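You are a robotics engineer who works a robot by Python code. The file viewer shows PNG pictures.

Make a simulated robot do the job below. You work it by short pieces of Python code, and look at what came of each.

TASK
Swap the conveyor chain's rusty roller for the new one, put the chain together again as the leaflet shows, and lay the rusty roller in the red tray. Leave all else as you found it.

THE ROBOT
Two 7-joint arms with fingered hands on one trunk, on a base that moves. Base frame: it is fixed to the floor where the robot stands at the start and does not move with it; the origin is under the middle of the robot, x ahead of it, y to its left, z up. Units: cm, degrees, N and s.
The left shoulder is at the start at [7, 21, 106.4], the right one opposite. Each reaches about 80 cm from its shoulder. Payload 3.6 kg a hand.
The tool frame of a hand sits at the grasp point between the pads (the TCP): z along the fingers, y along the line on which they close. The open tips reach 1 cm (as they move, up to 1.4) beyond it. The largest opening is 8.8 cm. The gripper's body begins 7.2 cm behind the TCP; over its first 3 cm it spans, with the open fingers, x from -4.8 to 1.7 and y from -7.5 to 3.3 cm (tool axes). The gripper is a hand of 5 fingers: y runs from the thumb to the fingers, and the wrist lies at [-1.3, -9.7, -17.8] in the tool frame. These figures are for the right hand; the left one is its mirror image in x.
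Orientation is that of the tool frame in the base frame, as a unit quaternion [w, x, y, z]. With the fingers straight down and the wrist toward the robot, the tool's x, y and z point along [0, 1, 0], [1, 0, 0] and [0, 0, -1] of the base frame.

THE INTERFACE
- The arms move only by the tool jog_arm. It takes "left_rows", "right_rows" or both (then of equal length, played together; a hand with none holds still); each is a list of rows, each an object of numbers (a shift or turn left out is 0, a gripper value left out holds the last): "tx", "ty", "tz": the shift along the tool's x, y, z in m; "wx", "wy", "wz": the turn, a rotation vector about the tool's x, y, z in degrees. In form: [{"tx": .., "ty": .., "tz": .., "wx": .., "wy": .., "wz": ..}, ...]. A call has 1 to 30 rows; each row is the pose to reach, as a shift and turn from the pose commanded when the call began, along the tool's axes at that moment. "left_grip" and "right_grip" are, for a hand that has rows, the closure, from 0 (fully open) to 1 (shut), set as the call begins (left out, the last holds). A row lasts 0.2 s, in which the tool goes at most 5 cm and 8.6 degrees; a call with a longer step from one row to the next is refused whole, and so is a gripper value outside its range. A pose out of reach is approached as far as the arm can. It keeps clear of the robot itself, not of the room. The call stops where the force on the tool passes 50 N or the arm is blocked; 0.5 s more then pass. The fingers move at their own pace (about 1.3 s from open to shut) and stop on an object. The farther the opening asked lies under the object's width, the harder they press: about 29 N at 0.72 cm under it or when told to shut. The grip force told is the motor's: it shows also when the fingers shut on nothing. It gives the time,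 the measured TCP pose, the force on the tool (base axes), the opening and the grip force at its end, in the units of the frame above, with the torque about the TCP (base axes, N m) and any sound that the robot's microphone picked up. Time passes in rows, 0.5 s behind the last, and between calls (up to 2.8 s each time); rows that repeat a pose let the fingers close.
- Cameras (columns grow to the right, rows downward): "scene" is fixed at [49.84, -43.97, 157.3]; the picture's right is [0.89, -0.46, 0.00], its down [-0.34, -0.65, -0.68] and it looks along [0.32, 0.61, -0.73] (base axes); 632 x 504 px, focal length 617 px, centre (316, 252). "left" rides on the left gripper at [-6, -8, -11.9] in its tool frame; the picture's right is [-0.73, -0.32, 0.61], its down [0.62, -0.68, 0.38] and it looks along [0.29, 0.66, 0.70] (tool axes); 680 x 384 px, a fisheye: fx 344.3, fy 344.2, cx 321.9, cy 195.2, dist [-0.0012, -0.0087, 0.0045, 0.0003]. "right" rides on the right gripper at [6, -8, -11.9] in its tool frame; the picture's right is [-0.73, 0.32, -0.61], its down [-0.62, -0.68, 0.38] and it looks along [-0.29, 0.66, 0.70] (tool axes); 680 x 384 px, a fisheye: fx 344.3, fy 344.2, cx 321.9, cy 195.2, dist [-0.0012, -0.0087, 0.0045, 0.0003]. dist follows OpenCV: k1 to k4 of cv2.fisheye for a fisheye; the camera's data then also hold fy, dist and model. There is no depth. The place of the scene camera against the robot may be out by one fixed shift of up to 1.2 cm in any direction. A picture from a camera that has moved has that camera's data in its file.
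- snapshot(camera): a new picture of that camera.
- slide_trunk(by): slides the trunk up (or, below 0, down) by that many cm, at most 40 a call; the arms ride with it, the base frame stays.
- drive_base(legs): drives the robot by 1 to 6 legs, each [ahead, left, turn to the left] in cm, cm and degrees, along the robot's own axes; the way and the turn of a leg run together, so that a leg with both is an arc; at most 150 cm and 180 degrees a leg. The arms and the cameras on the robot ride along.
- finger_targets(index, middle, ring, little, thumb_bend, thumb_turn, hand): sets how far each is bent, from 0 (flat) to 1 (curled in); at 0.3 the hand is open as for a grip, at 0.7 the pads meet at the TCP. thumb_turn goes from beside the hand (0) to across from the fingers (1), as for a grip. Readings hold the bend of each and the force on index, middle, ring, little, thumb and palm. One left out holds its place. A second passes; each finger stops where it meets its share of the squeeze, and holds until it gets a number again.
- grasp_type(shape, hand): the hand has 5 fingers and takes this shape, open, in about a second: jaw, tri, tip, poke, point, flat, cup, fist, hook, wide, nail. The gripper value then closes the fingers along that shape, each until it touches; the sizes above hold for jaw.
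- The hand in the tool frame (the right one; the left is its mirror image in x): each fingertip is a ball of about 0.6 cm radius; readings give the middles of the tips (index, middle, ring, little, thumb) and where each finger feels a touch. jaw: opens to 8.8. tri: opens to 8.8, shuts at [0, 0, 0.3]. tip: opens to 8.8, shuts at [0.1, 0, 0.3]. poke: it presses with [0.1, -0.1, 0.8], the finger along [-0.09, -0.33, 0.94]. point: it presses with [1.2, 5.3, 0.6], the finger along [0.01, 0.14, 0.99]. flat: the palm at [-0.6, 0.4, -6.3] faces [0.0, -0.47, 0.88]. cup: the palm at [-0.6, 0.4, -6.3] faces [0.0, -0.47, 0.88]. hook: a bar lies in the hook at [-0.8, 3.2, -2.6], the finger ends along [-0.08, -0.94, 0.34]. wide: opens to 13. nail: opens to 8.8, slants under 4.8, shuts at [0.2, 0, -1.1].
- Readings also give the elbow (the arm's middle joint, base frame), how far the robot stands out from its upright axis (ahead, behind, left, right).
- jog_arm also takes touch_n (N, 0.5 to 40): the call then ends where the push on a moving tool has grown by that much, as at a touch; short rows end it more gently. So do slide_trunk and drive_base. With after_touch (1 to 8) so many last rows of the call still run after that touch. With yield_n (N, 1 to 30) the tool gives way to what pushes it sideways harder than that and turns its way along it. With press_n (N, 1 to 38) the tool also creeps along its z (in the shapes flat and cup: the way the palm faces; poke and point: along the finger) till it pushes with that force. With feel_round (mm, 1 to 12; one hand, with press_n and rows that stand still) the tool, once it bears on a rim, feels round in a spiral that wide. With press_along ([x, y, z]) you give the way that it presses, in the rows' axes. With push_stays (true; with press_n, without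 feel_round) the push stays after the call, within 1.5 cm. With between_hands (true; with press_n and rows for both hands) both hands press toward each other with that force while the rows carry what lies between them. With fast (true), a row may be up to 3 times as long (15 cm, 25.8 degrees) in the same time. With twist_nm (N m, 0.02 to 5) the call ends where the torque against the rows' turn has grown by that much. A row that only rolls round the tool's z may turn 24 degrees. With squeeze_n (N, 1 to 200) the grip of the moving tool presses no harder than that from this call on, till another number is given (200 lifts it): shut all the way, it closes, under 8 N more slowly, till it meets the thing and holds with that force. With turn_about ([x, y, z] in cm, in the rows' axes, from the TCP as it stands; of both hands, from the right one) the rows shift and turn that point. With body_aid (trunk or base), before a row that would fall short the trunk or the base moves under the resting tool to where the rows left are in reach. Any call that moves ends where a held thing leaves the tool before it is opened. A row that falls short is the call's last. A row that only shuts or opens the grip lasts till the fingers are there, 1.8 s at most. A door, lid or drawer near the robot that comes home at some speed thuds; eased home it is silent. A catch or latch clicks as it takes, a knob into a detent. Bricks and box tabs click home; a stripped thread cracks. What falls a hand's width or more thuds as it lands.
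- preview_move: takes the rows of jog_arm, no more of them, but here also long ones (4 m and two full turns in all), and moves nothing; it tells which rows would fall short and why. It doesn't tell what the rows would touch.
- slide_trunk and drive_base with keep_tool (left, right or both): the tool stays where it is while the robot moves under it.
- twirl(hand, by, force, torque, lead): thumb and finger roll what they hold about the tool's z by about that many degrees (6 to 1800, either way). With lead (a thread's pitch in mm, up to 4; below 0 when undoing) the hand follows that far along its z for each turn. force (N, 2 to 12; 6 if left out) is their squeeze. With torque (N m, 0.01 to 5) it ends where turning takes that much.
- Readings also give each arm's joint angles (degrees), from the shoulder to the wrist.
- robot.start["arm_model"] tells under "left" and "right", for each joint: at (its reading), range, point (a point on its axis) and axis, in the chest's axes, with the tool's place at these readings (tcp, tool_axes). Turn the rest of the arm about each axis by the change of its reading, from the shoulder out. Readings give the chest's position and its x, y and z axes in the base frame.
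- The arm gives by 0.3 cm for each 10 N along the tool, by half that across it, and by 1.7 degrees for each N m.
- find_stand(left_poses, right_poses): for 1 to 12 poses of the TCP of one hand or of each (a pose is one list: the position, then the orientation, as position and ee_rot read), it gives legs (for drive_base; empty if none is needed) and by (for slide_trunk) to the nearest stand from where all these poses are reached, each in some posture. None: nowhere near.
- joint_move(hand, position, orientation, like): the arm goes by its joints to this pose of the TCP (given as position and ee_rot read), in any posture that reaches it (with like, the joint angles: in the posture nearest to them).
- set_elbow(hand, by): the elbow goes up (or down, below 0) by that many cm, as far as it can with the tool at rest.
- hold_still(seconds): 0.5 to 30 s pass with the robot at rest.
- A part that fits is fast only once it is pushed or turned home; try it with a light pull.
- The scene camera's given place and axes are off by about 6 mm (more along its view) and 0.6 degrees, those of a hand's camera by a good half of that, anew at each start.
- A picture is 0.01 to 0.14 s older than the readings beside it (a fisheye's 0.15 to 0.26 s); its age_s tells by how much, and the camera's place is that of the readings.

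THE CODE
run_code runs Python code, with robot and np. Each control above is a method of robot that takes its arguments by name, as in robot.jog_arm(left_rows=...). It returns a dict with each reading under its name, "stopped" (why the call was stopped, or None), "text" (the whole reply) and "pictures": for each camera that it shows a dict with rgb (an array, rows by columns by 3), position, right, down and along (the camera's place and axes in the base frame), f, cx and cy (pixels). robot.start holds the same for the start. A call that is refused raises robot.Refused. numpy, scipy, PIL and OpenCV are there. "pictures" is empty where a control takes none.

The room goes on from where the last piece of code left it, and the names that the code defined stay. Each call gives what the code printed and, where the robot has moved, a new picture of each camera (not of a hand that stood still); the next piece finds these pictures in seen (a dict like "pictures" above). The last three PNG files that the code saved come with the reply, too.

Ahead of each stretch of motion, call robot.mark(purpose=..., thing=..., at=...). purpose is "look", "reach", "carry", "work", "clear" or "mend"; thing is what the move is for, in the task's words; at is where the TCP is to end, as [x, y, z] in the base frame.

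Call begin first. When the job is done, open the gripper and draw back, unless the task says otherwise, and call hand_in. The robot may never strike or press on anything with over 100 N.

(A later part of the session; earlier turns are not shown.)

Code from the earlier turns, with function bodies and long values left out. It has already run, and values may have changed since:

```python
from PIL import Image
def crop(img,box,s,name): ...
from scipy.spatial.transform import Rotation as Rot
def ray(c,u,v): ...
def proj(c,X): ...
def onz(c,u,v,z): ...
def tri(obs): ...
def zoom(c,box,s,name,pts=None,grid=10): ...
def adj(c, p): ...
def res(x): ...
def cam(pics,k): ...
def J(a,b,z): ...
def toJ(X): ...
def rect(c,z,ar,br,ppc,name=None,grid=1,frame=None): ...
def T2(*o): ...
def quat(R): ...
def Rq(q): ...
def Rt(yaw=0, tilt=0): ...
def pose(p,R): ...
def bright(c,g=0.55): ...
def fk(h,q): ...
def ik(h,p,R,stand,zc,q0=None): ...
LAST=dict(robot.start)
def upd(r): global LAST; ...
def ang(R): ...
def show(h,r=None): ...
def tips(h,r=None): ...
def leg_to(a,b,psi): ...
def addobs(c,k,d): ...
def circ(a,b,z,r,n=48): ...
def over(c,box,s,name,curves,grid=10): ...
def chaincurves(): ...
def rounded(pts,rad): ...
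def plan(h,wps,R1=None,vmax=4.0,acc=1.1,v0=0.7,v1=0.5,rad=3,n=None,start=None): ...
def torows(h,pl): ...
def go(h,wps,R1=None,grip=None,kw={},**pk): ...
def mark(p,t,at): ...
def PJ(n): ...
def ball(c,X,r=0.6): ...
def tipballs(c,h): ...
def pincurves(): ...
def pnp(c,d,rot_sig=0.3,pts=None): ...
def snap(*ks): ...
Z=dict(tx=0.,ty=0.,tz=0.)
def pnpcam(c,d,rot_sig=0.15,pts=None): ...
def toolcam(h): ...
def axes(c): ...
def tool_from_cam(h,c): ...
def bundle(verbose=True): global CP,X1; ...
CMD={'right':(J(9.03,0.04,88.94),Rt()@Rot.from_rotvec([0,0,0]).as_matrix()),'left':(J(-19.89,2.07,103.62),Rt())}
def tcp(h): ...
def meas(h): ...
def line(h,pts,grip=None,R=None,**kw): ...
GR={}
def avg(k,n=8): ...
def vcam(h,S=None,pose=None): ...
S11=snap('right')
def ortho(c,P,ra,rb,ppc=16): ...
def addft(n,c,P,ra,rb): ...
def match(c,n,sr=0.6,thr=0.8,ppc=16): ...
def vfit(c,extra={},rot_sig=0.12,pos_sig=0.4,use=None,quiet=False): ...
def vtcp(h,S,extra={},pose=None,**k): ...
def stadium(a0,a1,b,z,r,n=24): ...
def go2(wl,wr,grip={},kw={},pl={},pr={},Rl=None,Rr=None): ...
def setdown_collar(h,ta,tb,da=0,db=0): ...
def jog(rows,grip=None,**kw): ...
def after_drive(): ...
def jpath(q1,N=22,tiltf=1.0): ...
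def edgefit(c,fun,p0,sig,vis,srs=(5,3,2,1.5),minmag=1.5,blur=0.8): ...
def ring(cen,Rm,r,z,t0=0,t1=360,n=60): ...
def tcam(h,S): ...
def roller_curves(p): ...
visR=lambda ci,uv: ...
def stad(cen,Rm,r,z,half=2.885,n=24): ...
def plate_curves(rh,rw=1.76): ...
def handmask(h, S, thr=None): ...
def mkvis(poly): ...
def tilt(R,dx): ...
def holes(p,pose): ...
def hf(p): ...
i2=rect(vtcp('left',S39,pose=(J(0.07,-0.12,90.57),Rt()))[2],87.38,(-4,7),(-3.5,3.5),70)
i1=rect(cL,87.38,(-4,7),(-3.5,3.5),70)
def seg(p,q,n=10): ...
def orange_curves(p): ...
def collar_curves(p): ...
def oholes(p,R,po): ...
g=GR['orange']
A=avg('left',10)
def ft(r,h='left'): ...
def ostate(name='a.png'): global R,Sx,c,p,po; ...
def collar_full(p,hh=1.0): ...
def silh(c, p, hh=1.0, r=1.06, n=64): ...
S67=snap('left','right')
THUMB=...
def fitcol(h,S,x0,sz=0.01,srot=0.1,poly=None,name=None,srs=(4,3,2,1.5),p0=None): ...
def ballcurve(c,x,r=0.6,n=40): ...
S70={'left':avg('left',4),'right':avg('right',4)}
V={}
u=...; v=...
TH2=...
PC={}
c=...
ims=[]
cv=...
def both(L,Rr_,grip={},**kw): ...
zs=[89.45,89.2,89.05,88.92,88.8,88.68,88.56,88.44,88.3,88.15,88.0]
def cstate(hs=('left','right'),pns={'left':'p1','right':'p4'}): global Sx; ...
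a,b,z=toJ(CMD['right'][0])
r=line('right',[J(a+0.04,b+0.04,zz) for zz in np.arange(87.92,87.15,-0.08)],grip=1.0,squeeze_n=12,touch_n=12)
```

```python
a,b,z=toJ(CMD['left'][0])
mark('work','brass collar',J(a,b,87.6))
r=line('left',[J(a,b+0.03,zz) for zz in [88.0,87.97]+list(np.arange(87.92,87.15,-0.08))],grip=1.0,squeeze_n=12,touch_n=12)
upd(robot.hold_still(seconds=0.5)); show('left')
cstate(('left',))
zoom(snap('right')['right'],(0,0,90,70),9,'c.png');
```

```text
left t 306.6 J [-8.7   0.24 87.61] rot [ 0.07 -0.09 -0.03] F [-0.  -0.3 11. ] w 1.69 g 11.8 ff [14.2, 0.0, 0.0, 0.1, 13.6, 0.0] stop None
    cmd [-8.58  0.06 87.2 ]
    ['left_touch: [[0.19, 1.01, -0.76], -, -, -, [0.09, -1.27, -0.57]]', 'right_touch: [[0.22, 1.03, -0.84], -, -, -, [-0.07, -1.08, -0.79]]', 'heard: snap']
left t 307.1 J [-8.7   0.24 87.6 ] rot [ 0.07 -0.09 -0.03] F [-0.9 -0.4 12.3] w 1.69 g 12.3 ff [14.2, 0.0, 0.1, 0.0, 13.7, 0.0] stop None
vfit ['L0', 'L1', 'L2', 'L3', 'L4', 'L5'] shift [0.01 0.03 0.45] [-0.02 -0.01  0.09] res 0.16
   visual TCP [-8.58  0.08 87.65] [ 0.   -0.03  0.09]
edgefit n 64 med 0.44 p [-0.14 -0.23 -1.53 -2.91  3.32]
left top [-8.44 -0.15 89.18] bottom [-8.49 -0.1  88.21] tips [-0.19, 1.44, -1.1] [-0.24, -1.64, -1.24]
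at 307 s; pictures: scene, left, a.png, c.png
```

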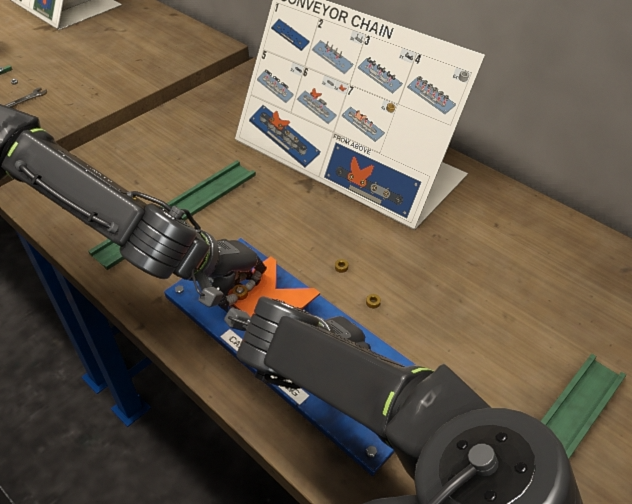

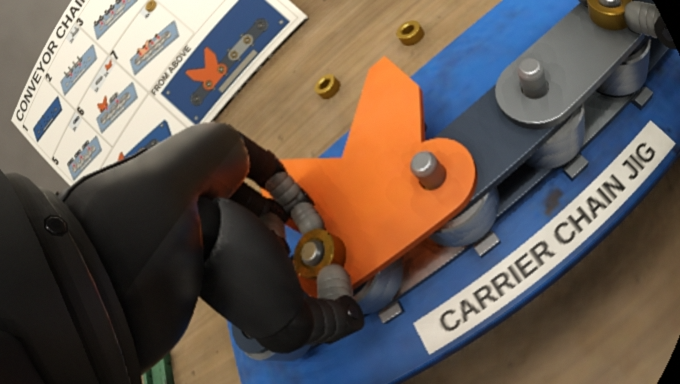

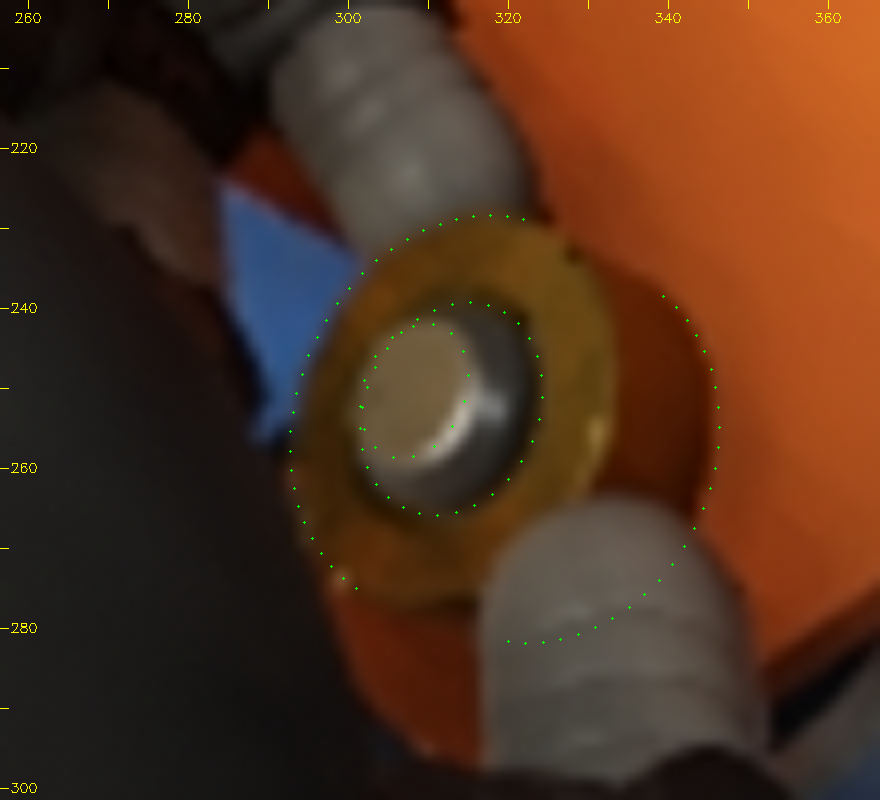

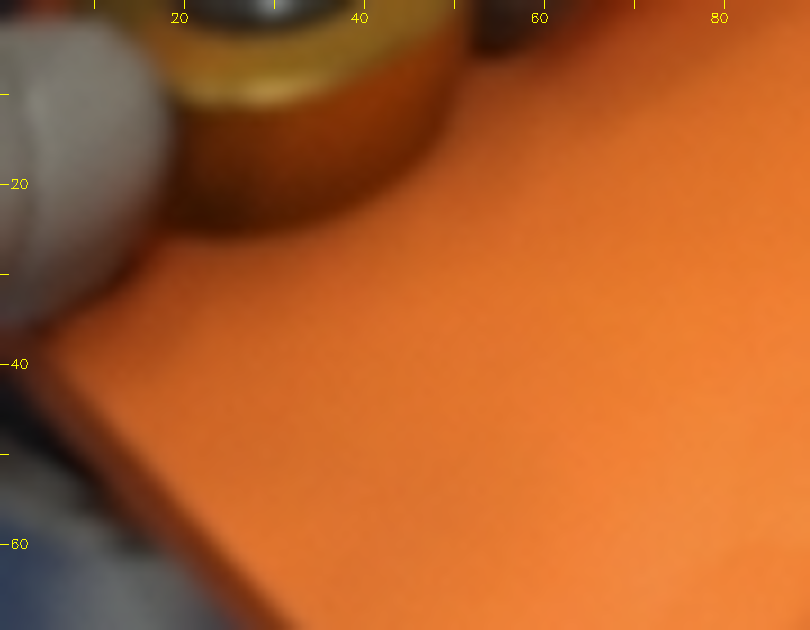

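```python
g=GR['c4']; print(toJ(g[0]).round(2))
A=avg('right',6); p,R,c=vtcp('right',{'right':A})
a,b,z=PJ('p4')
cv=[circ(a,b,z,0.36,16),circ(a,b,89.08,1.06,40),circ(a,b,88.07,1.06,40)]
u,v=proj(g[2],J(a,b,89)).astype(int); i1=over(g[2],(u-45,v-45,u+45,v+45),7,None,cv)
u,v=proj(c,J(a,b,89)).astype(int); i2=over(c,(u-45,v-45,u+45,v+45),7,None,cv)
Image.fromarray(np.hstack([i1,i2])).save('a.png')
```

```text
Traceback (most recent call last):
  File "code113", line 1, in <module>
    g=GR['c4']; print(toJ(g[0]).round(2))
                      ~~~^^^^^^
  File "code5", line 9, in toJ
    def toJ(X): X=np.asarray(X); return np.array([(X-O)@e1,(X-O)@e2,X[2]])
                                                                    ~^^^
IndexError: too many indices for array: array is 0-dimensional, but 1 were indexed
at 307 s; pictures: none, as the robot has not moved
```

```python
print(type(g), g if not isinstance(g,(dict,tuple)) else '')
for i in range(5,34):
    S=globals()[f'S{i}']
    if isinstance(S,dict) and 'right' in S and isinstance(S['right'],dict):
        c_=S['right']; pp,_=tool_from_cam('right',c_); print(i,toJ(pp).round(2),end=' | ')
```

```text
<class 'numpy.ndarray'> [71.907 -5.555 87.5  ]
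5 [ 8.69 -0.09 89.22] | 6 [ 8.66 -0.19 90.23] | 7 [ 8.75 -0.26 90.72] | 8 [ 8.65 -0.04 87.56] | 9 [ 8.71 -0.01 87.49] | 10 [ 8.68 -0.01 89.18] | 11 [ 9.11 -0.05 87.58] | 12 [ 9.1  -0.03 87.6 ] | 13 [ 9.    0.02 87.89] | 14 [ 9.02 -0.1  89.88] | 15 [10.89 15.83 81.51] | 16 [10.97 15.72 81.6 ] | 17 [ 2.9  -0.32 89.67] | 18 [ 3.11 -0.   87.69] | 19 [ 3.15  0.06 87.81] | 20 [ 3.06  0.11 88.42] | 21 [ 3.77 16.01 81.66] | 22 [ 5.78 -0.02 91.9 ] | 23 [ 5.74  0.   88.  ] | 24 [ 5.7  -0.07 88.66] | 25 [34.92  0.07 85.28] | 26 [34.72  0.02 83.54] | 27 [30.08 -0.27 96.99] |
at 307 s; pictures: none, as the robot has not moved
```

```python
A=avg('right',6); p,R,c=vtcp('right',{'right':A})
c0=vfit(S11['right'])
a,b,z=PJ('p4')
cv=[circ(a,b,z,0.36,16),circ(a,b,89.08,1.06,40),circ(a,b,88.07,1.06,40)]
u,v=proj(c0,J(a,b,89)).astype(int); i1=over(c0,(u-45,v-45,u+45,v+45),7,None,cv)
u,v=proj(c,J(a,b,89)).astype(int); i2=over(c,(u-45,v-45,u+45,v+45),7,None,cv)
Image.fromarray(np.hstack([i1,i2])).save('a.png')
```

```text
vfit ['L2', 'L3', 'L4', 'L5'] shift [-0.15 -0.04  0.1 ] [-0.    0.    0.01] res 0.06
   visual TCP [ 8.94  0.13 87.7 ] [-0.   -0.    0.01]
vfit ['L2', 'L3', 'L4', 'L5'] shift [ 0.08  0.13 -0.11] [-0.02 -0.01  0.07] res 0.12
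at 307 s; pictures: a.png
```

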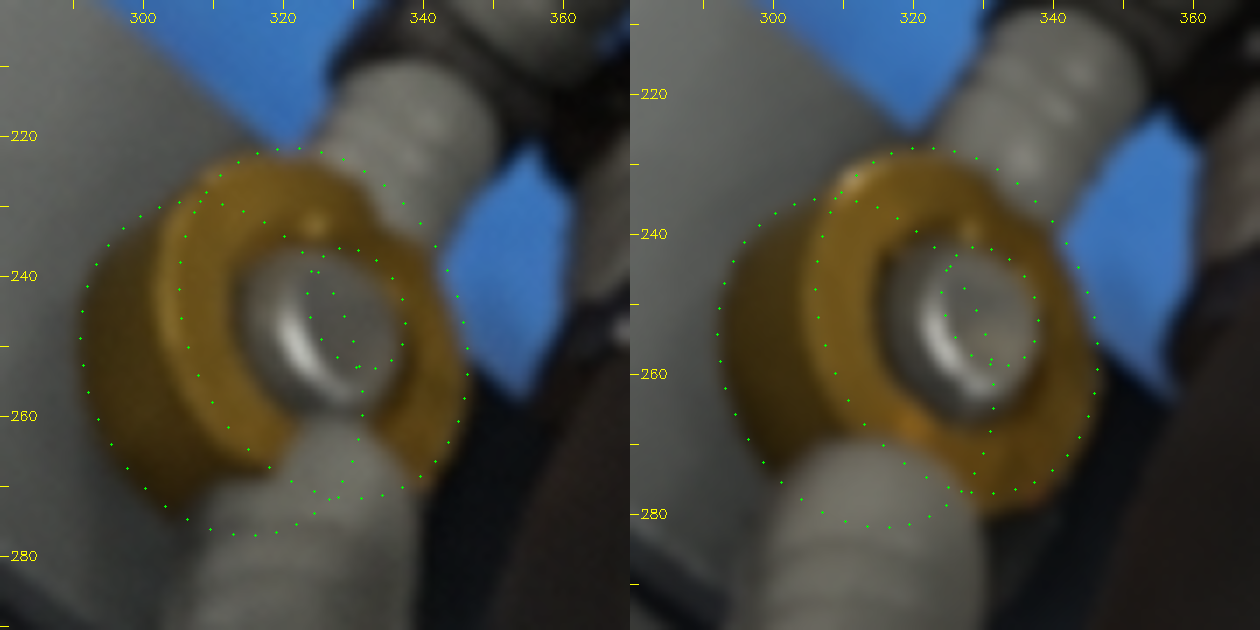

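```python
al,bl,zl=toJ(CMD['left'][0]); ar,br,zr=toJ(CMD['right'][0])
print(robot.preview_move(left_rows=torows('left',[(J(al,bl,93),Rt()),(J(-24,-8,98),Rt())]),right_rows=torows('right',[(J(ar,br,91),Rt()),(J(3.7,15.7,91),Rt())]))['text'])
print(robot.preview_move(right_rows=torows('right',[(q,Rt()) for q in(J(ar,br,91),J(ar,15,91))]))['text'])
print(robot.find_stand(right_poses=[list(q)+list(Rot.from_matrix(Rt()).as_quat()[[3,0,1,2]]) for q in(J(-4.5,17.8,81.6),J(-4.5,17.8,91),J(-2.5,0.1,87.5),J(-2.5,0.1,91),J(3.7,15.7,81.6))]))
print(LAST['right_joint angles'], [ (j['range']) for j in robot.start['arm_model']['right']['joints']] if 'joints' in robot.start['arm_model']['right'] else robot.start['arm_model']['right'].keys())
```

```text
every row is in reach
left fingertips at the last pose, as now bent (base frame): [[55.1, 23.2, 99.0], [53.3, 23.5, 102.8], [52.7, 24.8, 103.4], [52.3, 25.7, 103.8], [52.2, 22.2, 99.1]]
right fingertips at the last pose, as now bent (base frame): [[86.1, 5.1, 91.9], [85.0, 3.6, 95.8], [85.2, 2.3, 96.4], [85.4, 1.4, 96.8], [83.5, 4.1, 92.1]]
every row is in reach
right fingertips at the last pose, as now bent (base frame): [[87.2, -0.3, 91.9], [86.1, -1.7, 95.8], [86.3, -3.0, 96.4], [86.5, -4.0, 96.8], [84.5, -1.3, 92.1]]
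{'stopped': None, 'text': 'legs: [[7.5, 7.5, 0.0]]\nby: 0.0', 'legs': [[7.5, 7.5, 0.0]], 'by': 0.0, 'pictures': {}}
[111.6, 27.1, -119.2, 118.2, -121.5, 67.8, -77.3] dict_keys(['at', 'range', 'point', 'axis', 'slides', 'tcp', 'tool_axes'])
at 307 s; pictures: scene
```

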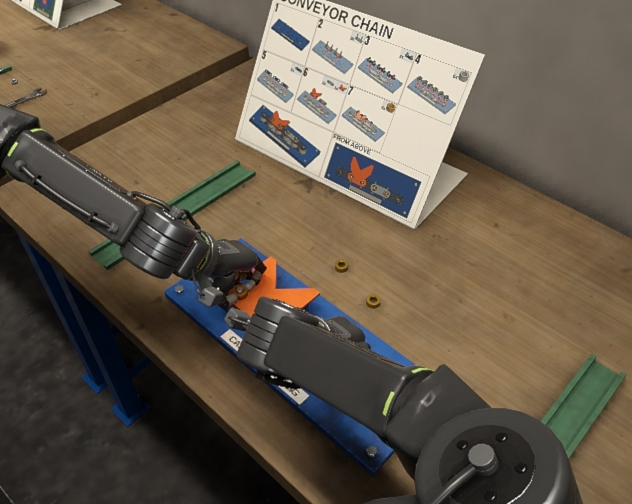

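```python
mark('clear','brass collars',J(ar,br,90.3))
zs=[87.68,87.7,87.72,88.0,88.6,89.4,90.3]
r=both([J(al,bl,z) for z in zs],[J(ar,br,z) for z in zs],grip={'left':0.66,'right':0.66})
S71=snap('left','right')
mark('reach','brass collar',J(3.78,15.7,81.72))
r=go2([J(al,bl,91.5),J(-15.5,17.7,91.5),J(-15.5,17.7,89)],[J(ar,br,91.3),J(3.78,15.7,91.3),J(3.78,15.7,83.3)],grip={'left':0.68,'right':0.68},pl=dict(rad=[(1.1,3),(3,2)],vmax=2.6,acc=0.5,v0=0.7,v1=0.3),pr=dict(rad=[(0.9,3),(5,5)],vmax=2.6,acc=0.5,v0=0.7,v1=0.3))
upd(robot.hold_still(seconds=0.5))
S72={'right':avg('right',4)}
for sz in(0.01,0.3):
    pc=fitcol('right',S72,[0.1,-0.05,0.02],sz=sz,poly=THUMB['right'],name='a.png',srs=(6,4,3,2,1.5)); pH,RH=CMD['right']; print(toJ(pH+RH@pc[:3]).round(2))
Image.fromarray(np.vstack([S71['left']['rgb'],S71['right']['rgb']])).save('b.png')
```

```text
left t 308.9 J [-8.72  0.21 90.26] rot [-0.03 -0.16 -0.03] F [ 0.2 -0.1  0.4] w 2.97 g 0.0 ff [0.0, 0.1, 0.1, 0.0, 0.0, 0.0] stop None
    cmd [-8.58  0.06 90.3 ]
right t 308.9 J [ 9.13  0.03 90.13] rot [ 0.13 -0.19 -0.03] F [-0.2  0.2 -0.1] w 2.98 g 0.0 ff [0.0, 0.0, 0.0, 0.0, 0.1, 0.1] stop None
    cmd [ 9.09  0.17 90.3 ]
left t 311.9 J [-15.5   17.74  88.84] rot [-0.03 -0.16 -0.03] F [0.3 0.2 0. ] w 2.85 g 0.2 ff [0.1, 0.0, 0.0, 0.0, 0.1, 0.0] stop None
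    cmd [-15.5  17.7  89. ]
right t 311.9 J [ 3.63 15.83 83.23] rot [ 0.13 -0.19 -0.03] F [ 0.3 -0.3 -0.2] w 2.89 g 0.0 ff [0.0, 0.0, 0.0, 0.0, 0.1, 0.0] stop None
    cmd [ 3.78 15.7  83.3 ]
edgefit n 74 med 0.39 p [ 0.15 -0.08  0.02 -0.03 -0.03]
[ 3.63 15.62 83.28]
edgefit n 72 med 0.24 p [ 0.19 -0.14 -0.08 -0.02 -0.01]
[ 3.59 15.56 83.38]
at 312 s; pictures: scene, right, left, a.png, b.png
```

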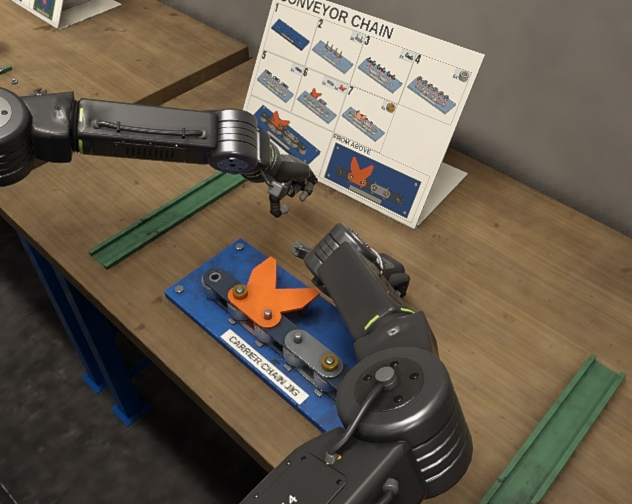

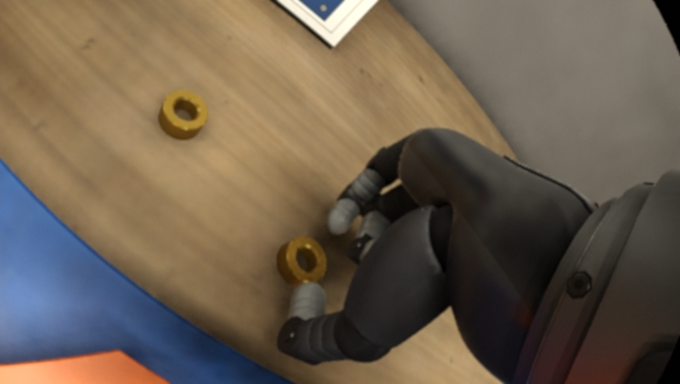

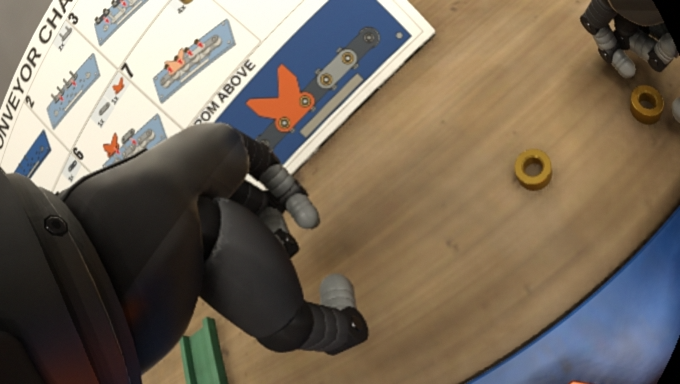

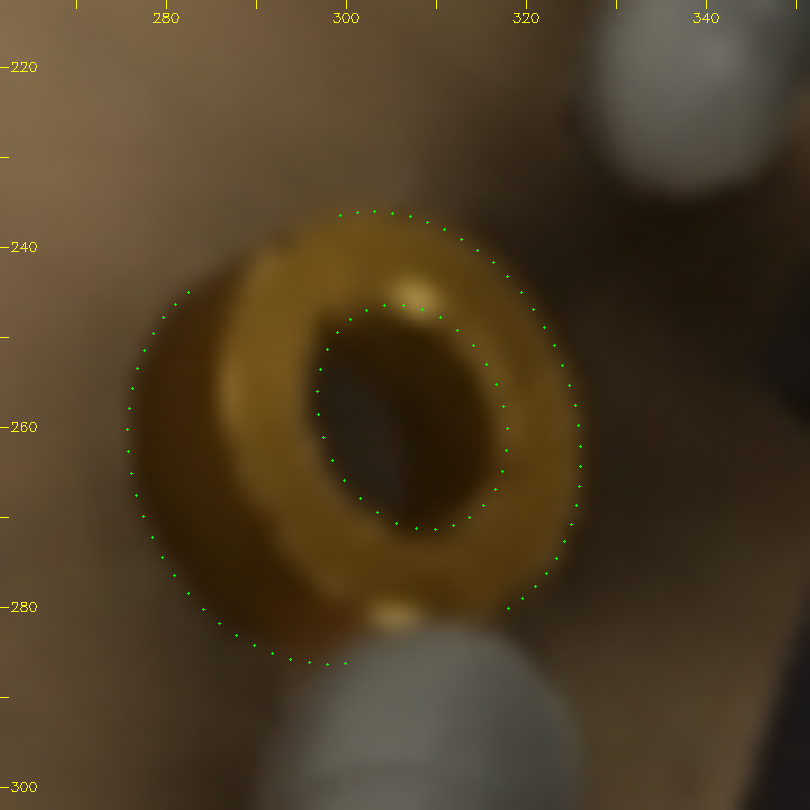

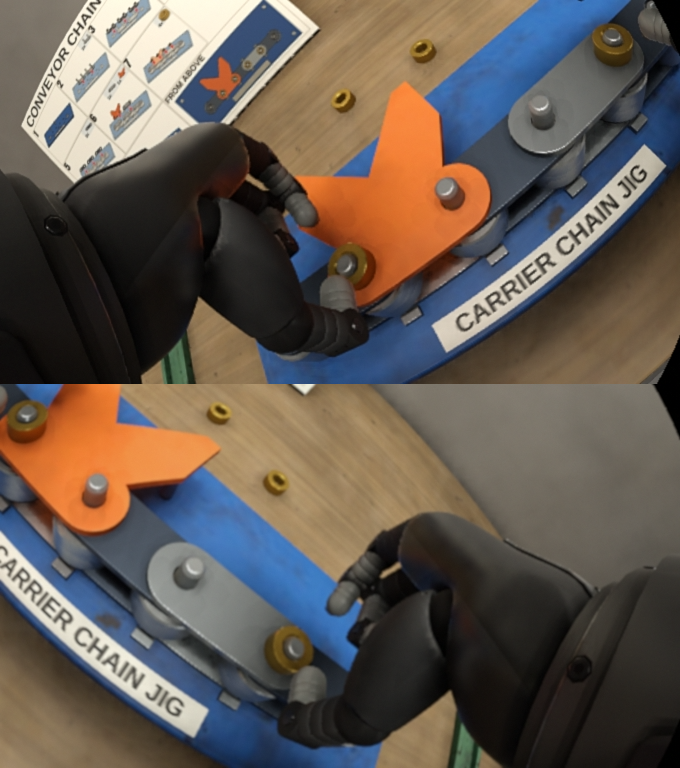

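```python
r=line('right',[J(3.72,15.68,z) for z in(83.1,82.75,82.35,82.02,81.82,81.72)],touch_n=2.5)
S73=snap('right')
pc=fitcol('right',S73,[0.15,-0.08,-1.55],sz=0.01,poly=THUMB['right'],name='a.png')
if not r['stopped'] and abs(pc[0]-0.15)<0.12 and abs(pc[1]+0.1)<0.2:
    r=jog({'right':[Z]*5},{'right':1.0},squeeze_n=6)
    S74=snap('right'); PC['right']=fitcol('right',S74,None,sz=0.1,srot=5,poly=TH2['right'],name='b.png',p0=np.array([0.15,-0.25,-1.5,0,0]),srs=(3,2,2,1.5))
```

```text
right t 314.0 J [ 3.72 15.71 81.57] rot [ 0.13 -0.19 -0.03] F [ 1.3 -0.6  0.2] w 2.91 g 0.1 ff [0.6, 0.2, 0.0, 0.0, 0.0, 0.0] stop None
    cmd [ 3.72 15.68 81.72]
    ['right_touch: [[0.38, 1.69, -0.4], -, -, -, -]']
edgefit n 58 med 0.25 p [ 0.2  -0.11 -1.55  0.    0.01]
right t 315.8 J [ 3.7  15.7  81.56] rot [ 0.13 -0.19 -0.03] F [-0.7 -0.5  1. ] w 1.68 g 5.0 ff [5.2, 0.1, 0.1, 0.0, 4.9, 0.0] stop None
    cmd [ 3.72 15.68 81.72]
    ['right_touch: [[0.16, 0.85, -1.04], -, -, -, [0.33, -1.19, -1.14]]']
edgefit n 68 med 0.36 p [ 0.24 -0.39 -1.53 -2.59 -3.28]
at 316 s; pictures: scene, right, a.png, b.png
```

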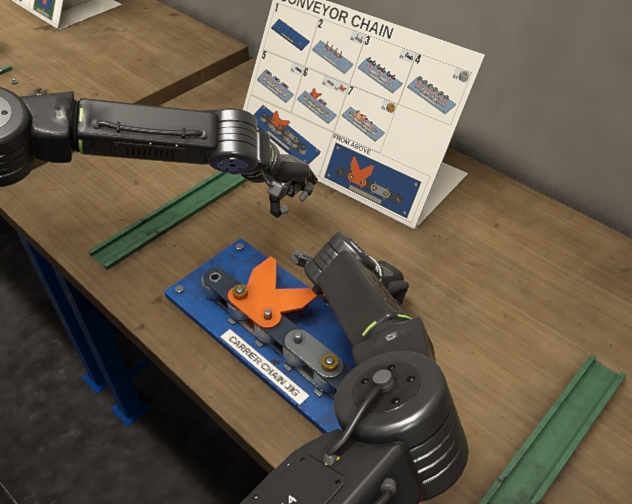

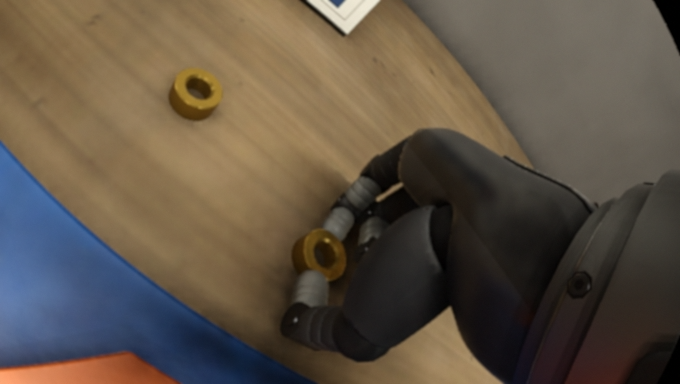

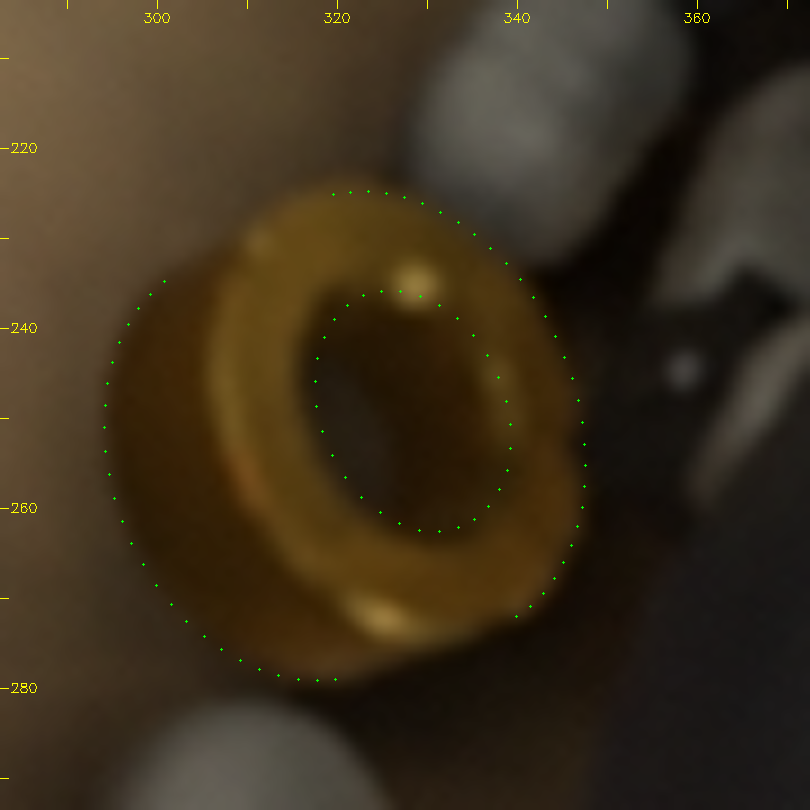

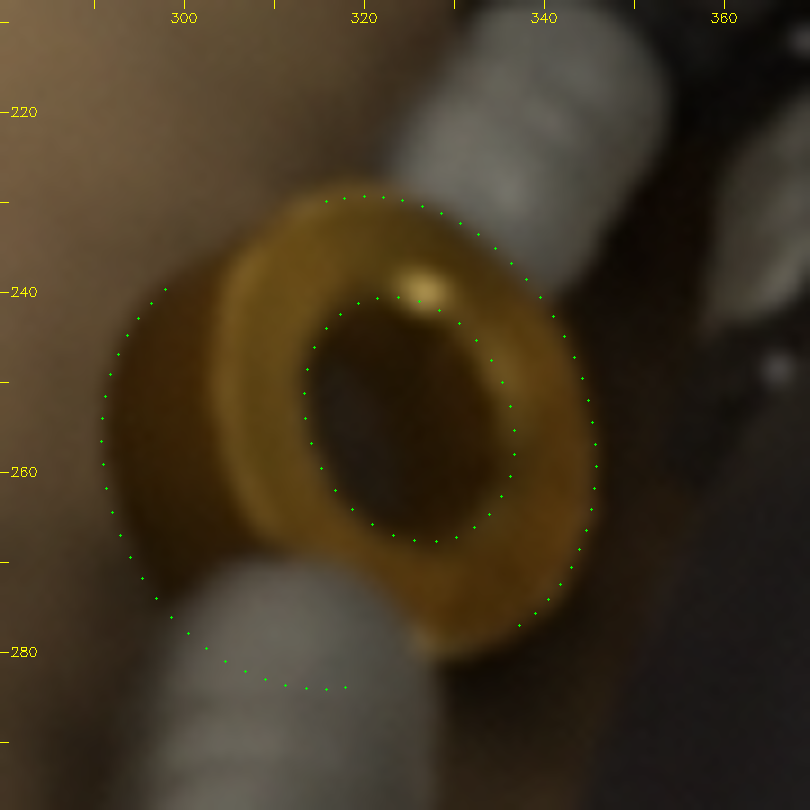

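```python
mark('carry','brass collar',J(3.28,0.11,87.6))
r=go('right',[J(3.72,15.68,91.3),J(3.28,0.11,91.3),J(3.28,0.11,89.6)],rad=[(5,5),(3,1.4)],vmax=2.4,acc=0.4,v0=0.4,v1=0.25)
upd(robot.hold_still(seconds=0.5))
cstate(('right',),{'right':'p3'}); print(PJ('p3'))
```

```text
right t 319.3 J [ 3.26  0.04 89.45] rot [ 0.13 -0.19 -0.03] F [-0.1 -0.3  0. ] w 1.59 g 6.3 ff [5.3, 0.0, 0.1, 0.0, 5.3, 0.1] stop None
    cmd [ 3.28  0.11 89.6 ]
    ['right_touch: [[0.11, 0.97, -0.99], -, -, -, [0.26, -1.11, -1.14]]']
vfit ['L0', 'L1', 'L2', 'L3', 'L4'] shift [-0.2  -0.13 -0.2 ] [ 0.02  0.01 -0.06] res 0.08
   visual TCP [ 3.08 -0.03 89.4 ] [-0.    0.02 -0.06]
edgefit n 69 med 0.3 p [ 0.16 -0.32 -1.4  -1.34  1.49]
right top [ 2.93 -0.35 90.81] bottom [ 2.9  -0.32 89.84] tips [0.21, 1.31, -0.99] [0.25, -1.55, -1.25]
[ 3.026 -0.056 89.331]
at 320 s; pictures: scene, right, a.png
```

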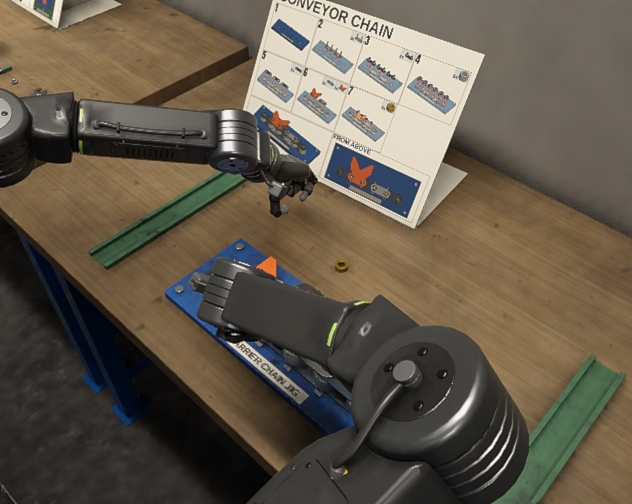

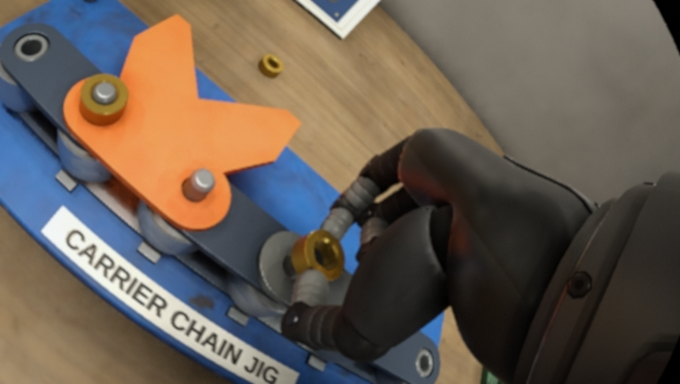

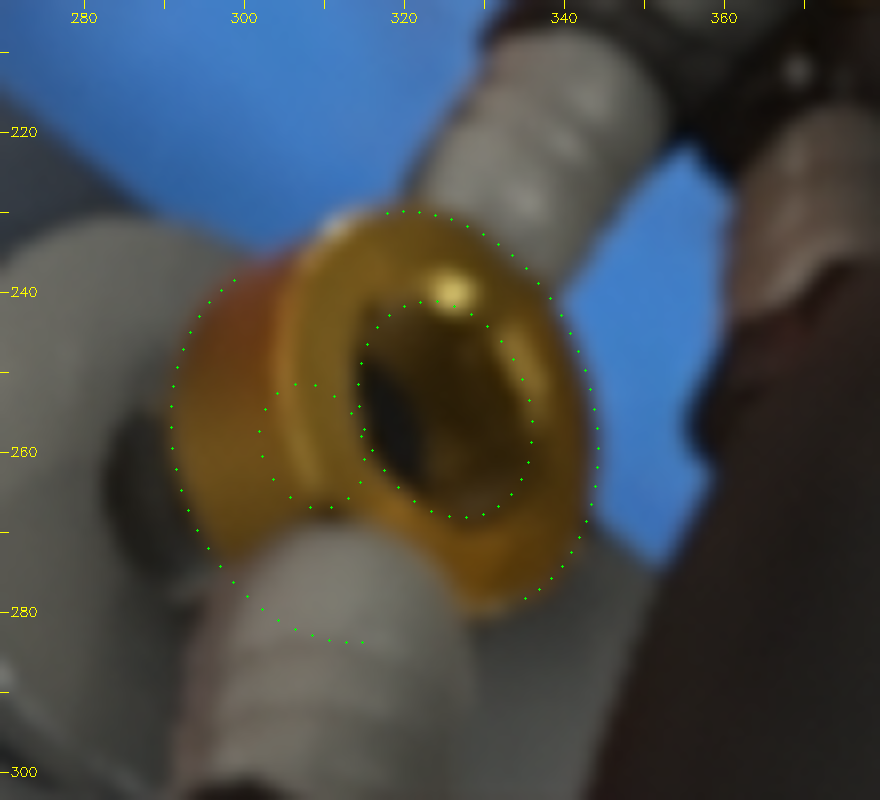

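```python
a,b=3.36,0.24
mark('work','brass collar',J(a,b,87.7))
r=line('right',[J(a,b,z) for z in(89.45,89.25,89.1,88.97,88.84,88.7,88.56,88.42,88.27,88.12)],touch_n=2.5)
upd(robot.hold_still(seconds=0.5))
cstate(('right',),{'right':'p3'})
```

```text
right t 322.5 J [ 3.19  0.15 88.12] rot [ 0.13 -0.19 -0.03] F [-0.3  1.7  1.1] w 1.58 g 5.6 ff [6.2, 0.1, 0.0, 0.0, 4.9, 0.0] stop None
    cmd [ 3.36  0.24 88.12]
    ['right_touch: [[0.11, 0.96, -0.94], -, -, -, [0.19, -1.22, -1.09]]']
vfit ['L0', 'L1', 'L2', 'L3', 'L4'] shift [-0.16 -0.04  0.05] [ 0.02  0.01 -0.07] res 0.11
   visual TCP [ 3.21  0.19 88.17] [-0.    0.02 -0.07]
edgefit n 71 med 0.39 p [ 0.16 -0.45 -1.54 -2.8   3.39]
right top [ 3.05 -0.25 89.71] bottom [ 3.   -0.2  88.74] tips [0.21, 1.31, -0.99] [0.09, -1.47, -1.09]
at 323 s; pictures: scene, right, a.png
```

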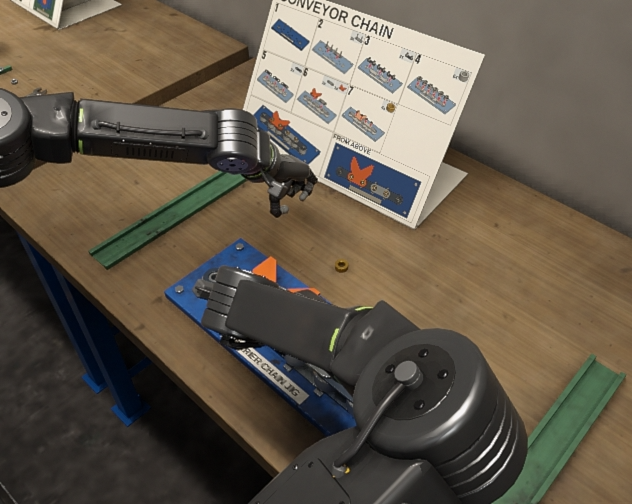

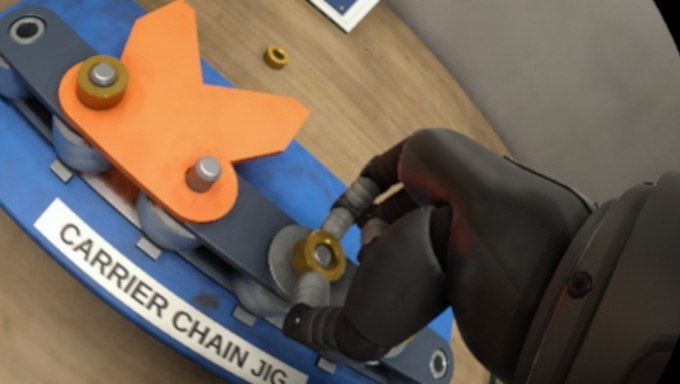

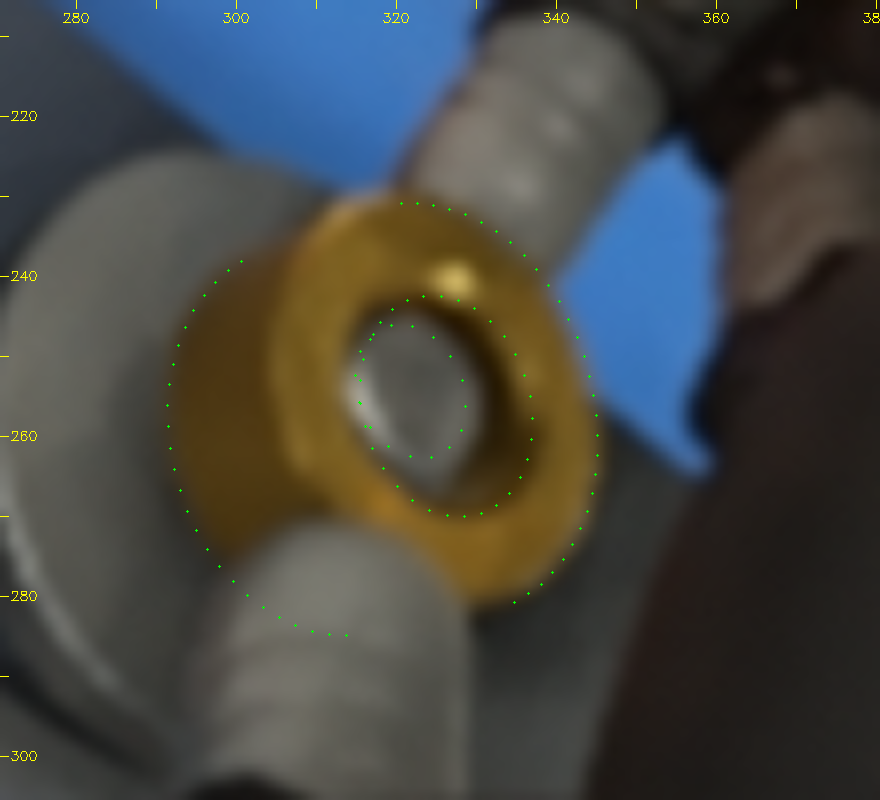

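```python
r=line('right',[J(a,b+0.03,zz) for zz in [88.02,87.9]+list(np.arange(87.8,87.15,-0.08))],grip=1.0,squeeze_n=12,touch_n=12)
upd(robot.hold_still(seconds=0.5)); show('right')
cstate(('right',),{'right':'p3'})
```

```text
right t 325.9 J [ 3.32  0.34 87.55] rot [ 0.13 -0.19 -0.03] F [ 0.1 -0.   3.5] w 1.61 g 12.0 ff [12.5, 0.0, 0.0, 0.0, 12.1, 0.1] stop stopped in row 11 (right hand): the force on the tool changed by as much as was asked; the commanded pose now lies on the row's line, as far along as the tool got
    cmd [ 3.36  0.27 87.55]
    ['right_touch: [[0.2, 0.91, -0.75], -, -, -, [0.44, -1.19, -0.95]]', 'heard: snap']
right t 326.4 J [ 3.32  0.34 87.56] rot [ 0.13 -0.19 -0.03] F [-2.1  0.7  1.7] w 1.59 g 11.9 ff [12.6, 0.0, 0.0, 0.0, 10.6, 0.0] stop None
vfit ['L0', 'L1', 'L2', 'L3', 'L4'] shift [-0.08  0.    0.12] [ 0.01  0.   -0.04] res 0.11
   visual TCP [ 3.28  0.27 87.67] [ 0.    0.01 -0.04]
edgefit n 72 med 0.33 p [ 0.27 -0.42 -1.53 -6.07 -1.83]
right top [ 3.01 -0.15 89.2 ] bottom [ 3.04 -0.04 88.24] tips [0.18, 1.33, -1.14] [0.23, -1.64, -1.06]
at 326 s; pictures: scene, right, a.png
```

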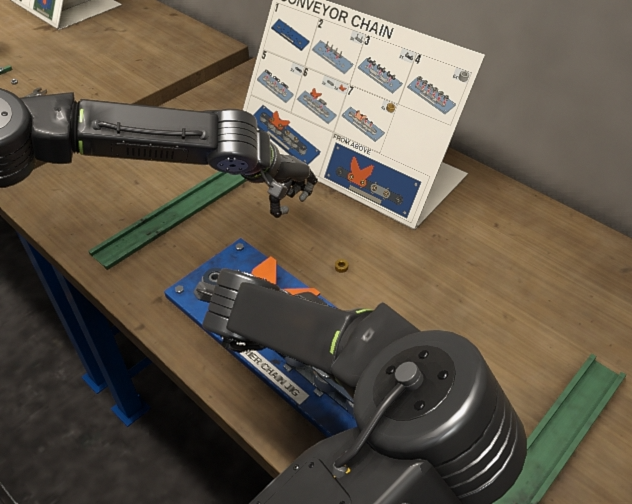

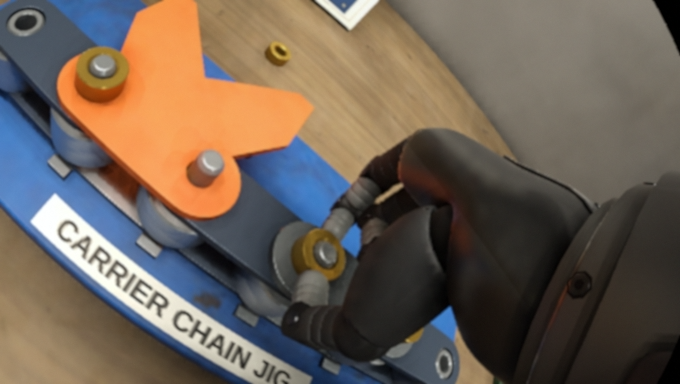

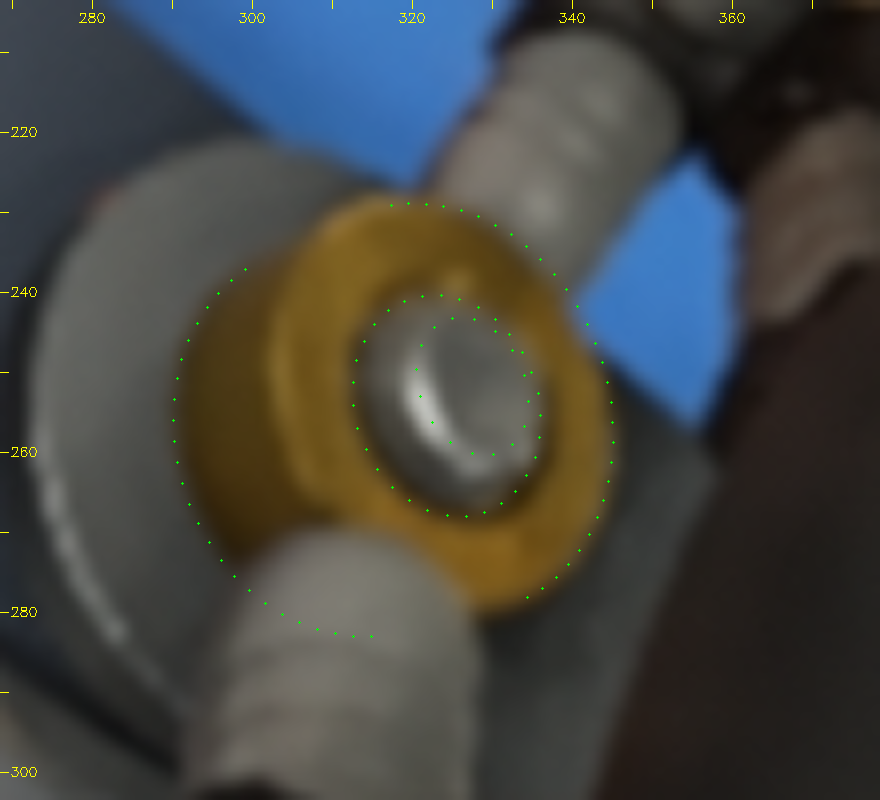

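```python
ar,br,zr=toJ(CMD['right'][0])
mark('clear','brass collar',J(ar,br,90.5))
r=line('right',[J(ar,br,z) for z in(87.66,87.7,87.72,88.0,88.6,89.5,90.5)],grip=0.66)
S75={'left':avg('left',4)}
pH,RH=CMD['left']; x0=RH.T@(J(-4.6,17.8,83.2)-pH)
pc=fitcol('left',S75,x0+[0,0,-0.1],sz=0.01,name='a.png',srs=(6,4,3,2,1.5)); print(toJ(pH+RH@pc[:3]).round(2))
pH=J(-12.04,17.75,84.2); x0=RH.T@(J(-4.7,17.8,83.3)-pH)
pc=fitcol('left',S67,x0,sz=0.01,name='b.png',srs=(6,4,3,2,1.5)); print(toJ(pH+RH@pc[:3]).round(2))
```

```text
right t 328.3 J [ 3.3   0.31 90.46] rot [ 0.13 -0.19 -0.03] F [ 0.8  0.1 -0.3] w 2.98 g 0.0 ff [0.0, 0.0, 0.0, 0.0, 0.0, 0.0] stop None
    cmd [ 3.36  0.27 90.5 ]
edgefit n 79 med 0.33 p [-10.61   0.1    5.7   -0.02  -0.  ]
[-4.89 17.8  83.3 ]
edgefit n 69 med 0.41 p [-7.23  0.07  0.89 -0.01  0.  ]
[-4.81 17.82 83.31]
at 328 s; pictures: scene, right, a.png, b.png
```

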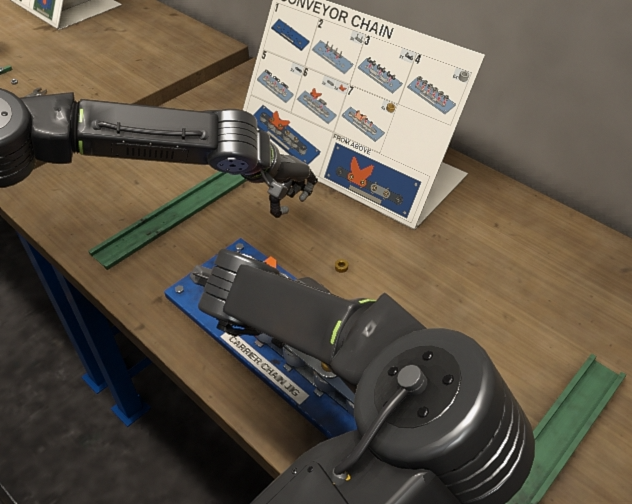

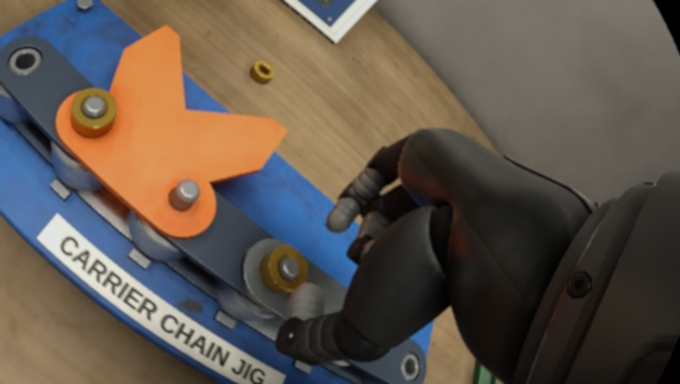

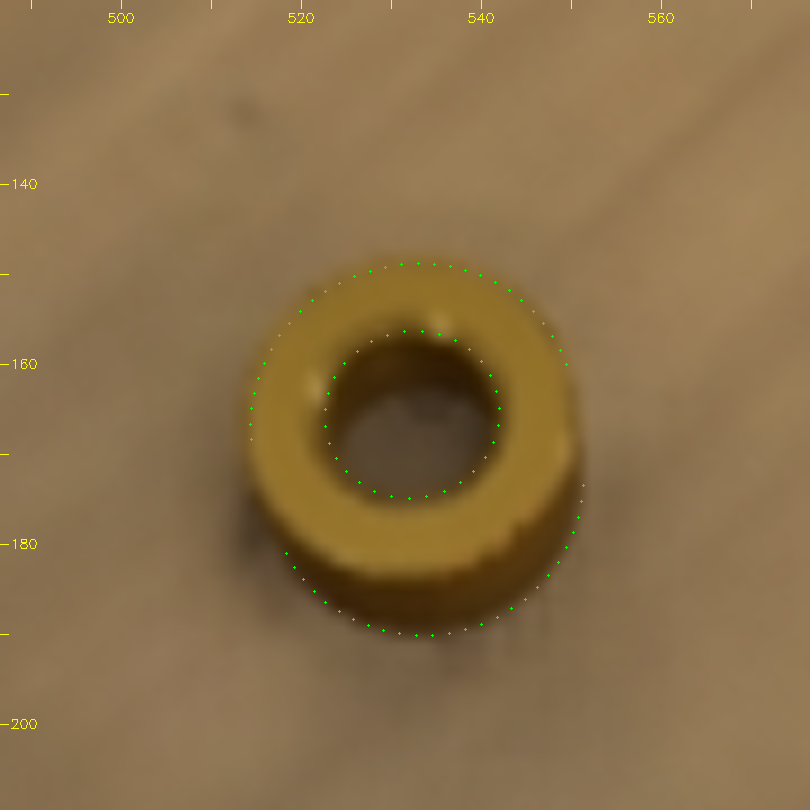

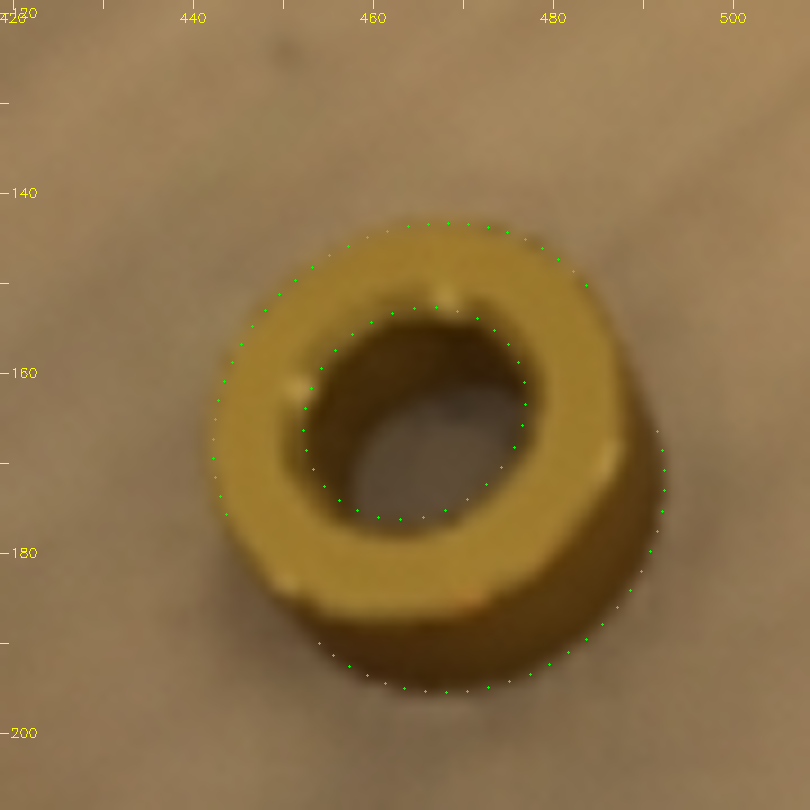

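```python
wl=[J(-5.08,17.8,88.5),J(-5.08,17.8,83.4)]; wr=[J(ar+1,br,94),J(30,-6,98)]
pl=dict(rad=[(5,3.5)],vmax=2.0,acc=0.4,v0=0.4,v1=0.3); pr=dict(rad=[(2.5,5)],vmax=3.8,acc=1.0,v0=1.2,v1=0.5)
n=max(len(plan('left',wl,**pl)),len(plan('right',wr,**pr))); print(n)
rl=torows('left',plan('left',wl,n=n,**pl)); rr_=torows('right',plan('right',wr,n=n,**pr))
t=robot.preview_move(left_rows=rl,right_rows=rr_)['text']; print(t.split('\n')[0])
if t.startswith('every row'):
    mark('reach','brass collar',J(-5.08,17.8,81.72))
    r=jog({'left':rl,'right':rr_},{'left':0.68,'right':0.0})
    upd(robot.hold_still(seconds=0.5))
    S76={'left':avg('left',4)}
    for sz in(0.01,0.3):
        pc=fitcol('left',S76,[-0.25,0.0,0.1],sz=sz,poly=THUMB['left'],name='a.png',srs=(6,4,3,2,1.5)); pH,RH=CMD['left']; print(toJ(pH+RH@pc[:3]).round(2))
```

```text
11
every row is in reach
left t 332.0 J [-4.87 17.86 83.2 ] rot [ 0.    0.   -0.03] F [ 0.4 -0.   0.5] w 2.85 g 0.0 ff [0.0, 0.0, 0.0, 0.0, 0.0, 0.0] stop None
    cmd [-5.08 17.8  83.4 ]
right t 332.0 J [29.84 -6.14 98.13] rot [ 0.23 -0.12 -0.03] F [-0.3  0.1  0.5] w 8.01 g 0.1 ff [0.0, 0.0, 0.0, 0.0, 0.0, 0.0] stop None
    cmd [30. -6. 98.]
edgefit n 63 med 0.2 p [-0.27 -0.09 -0.12 -0.01 -0.  ]
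[-4.81 17.71 83.52]
edgefit n 62 med 0.2 p [-0.27 -0.1  -0.13 -0.01 -0.  ]
[-4.81 17.7  83.53]
at 334 s; pictures: scene, right, left, a.png
```

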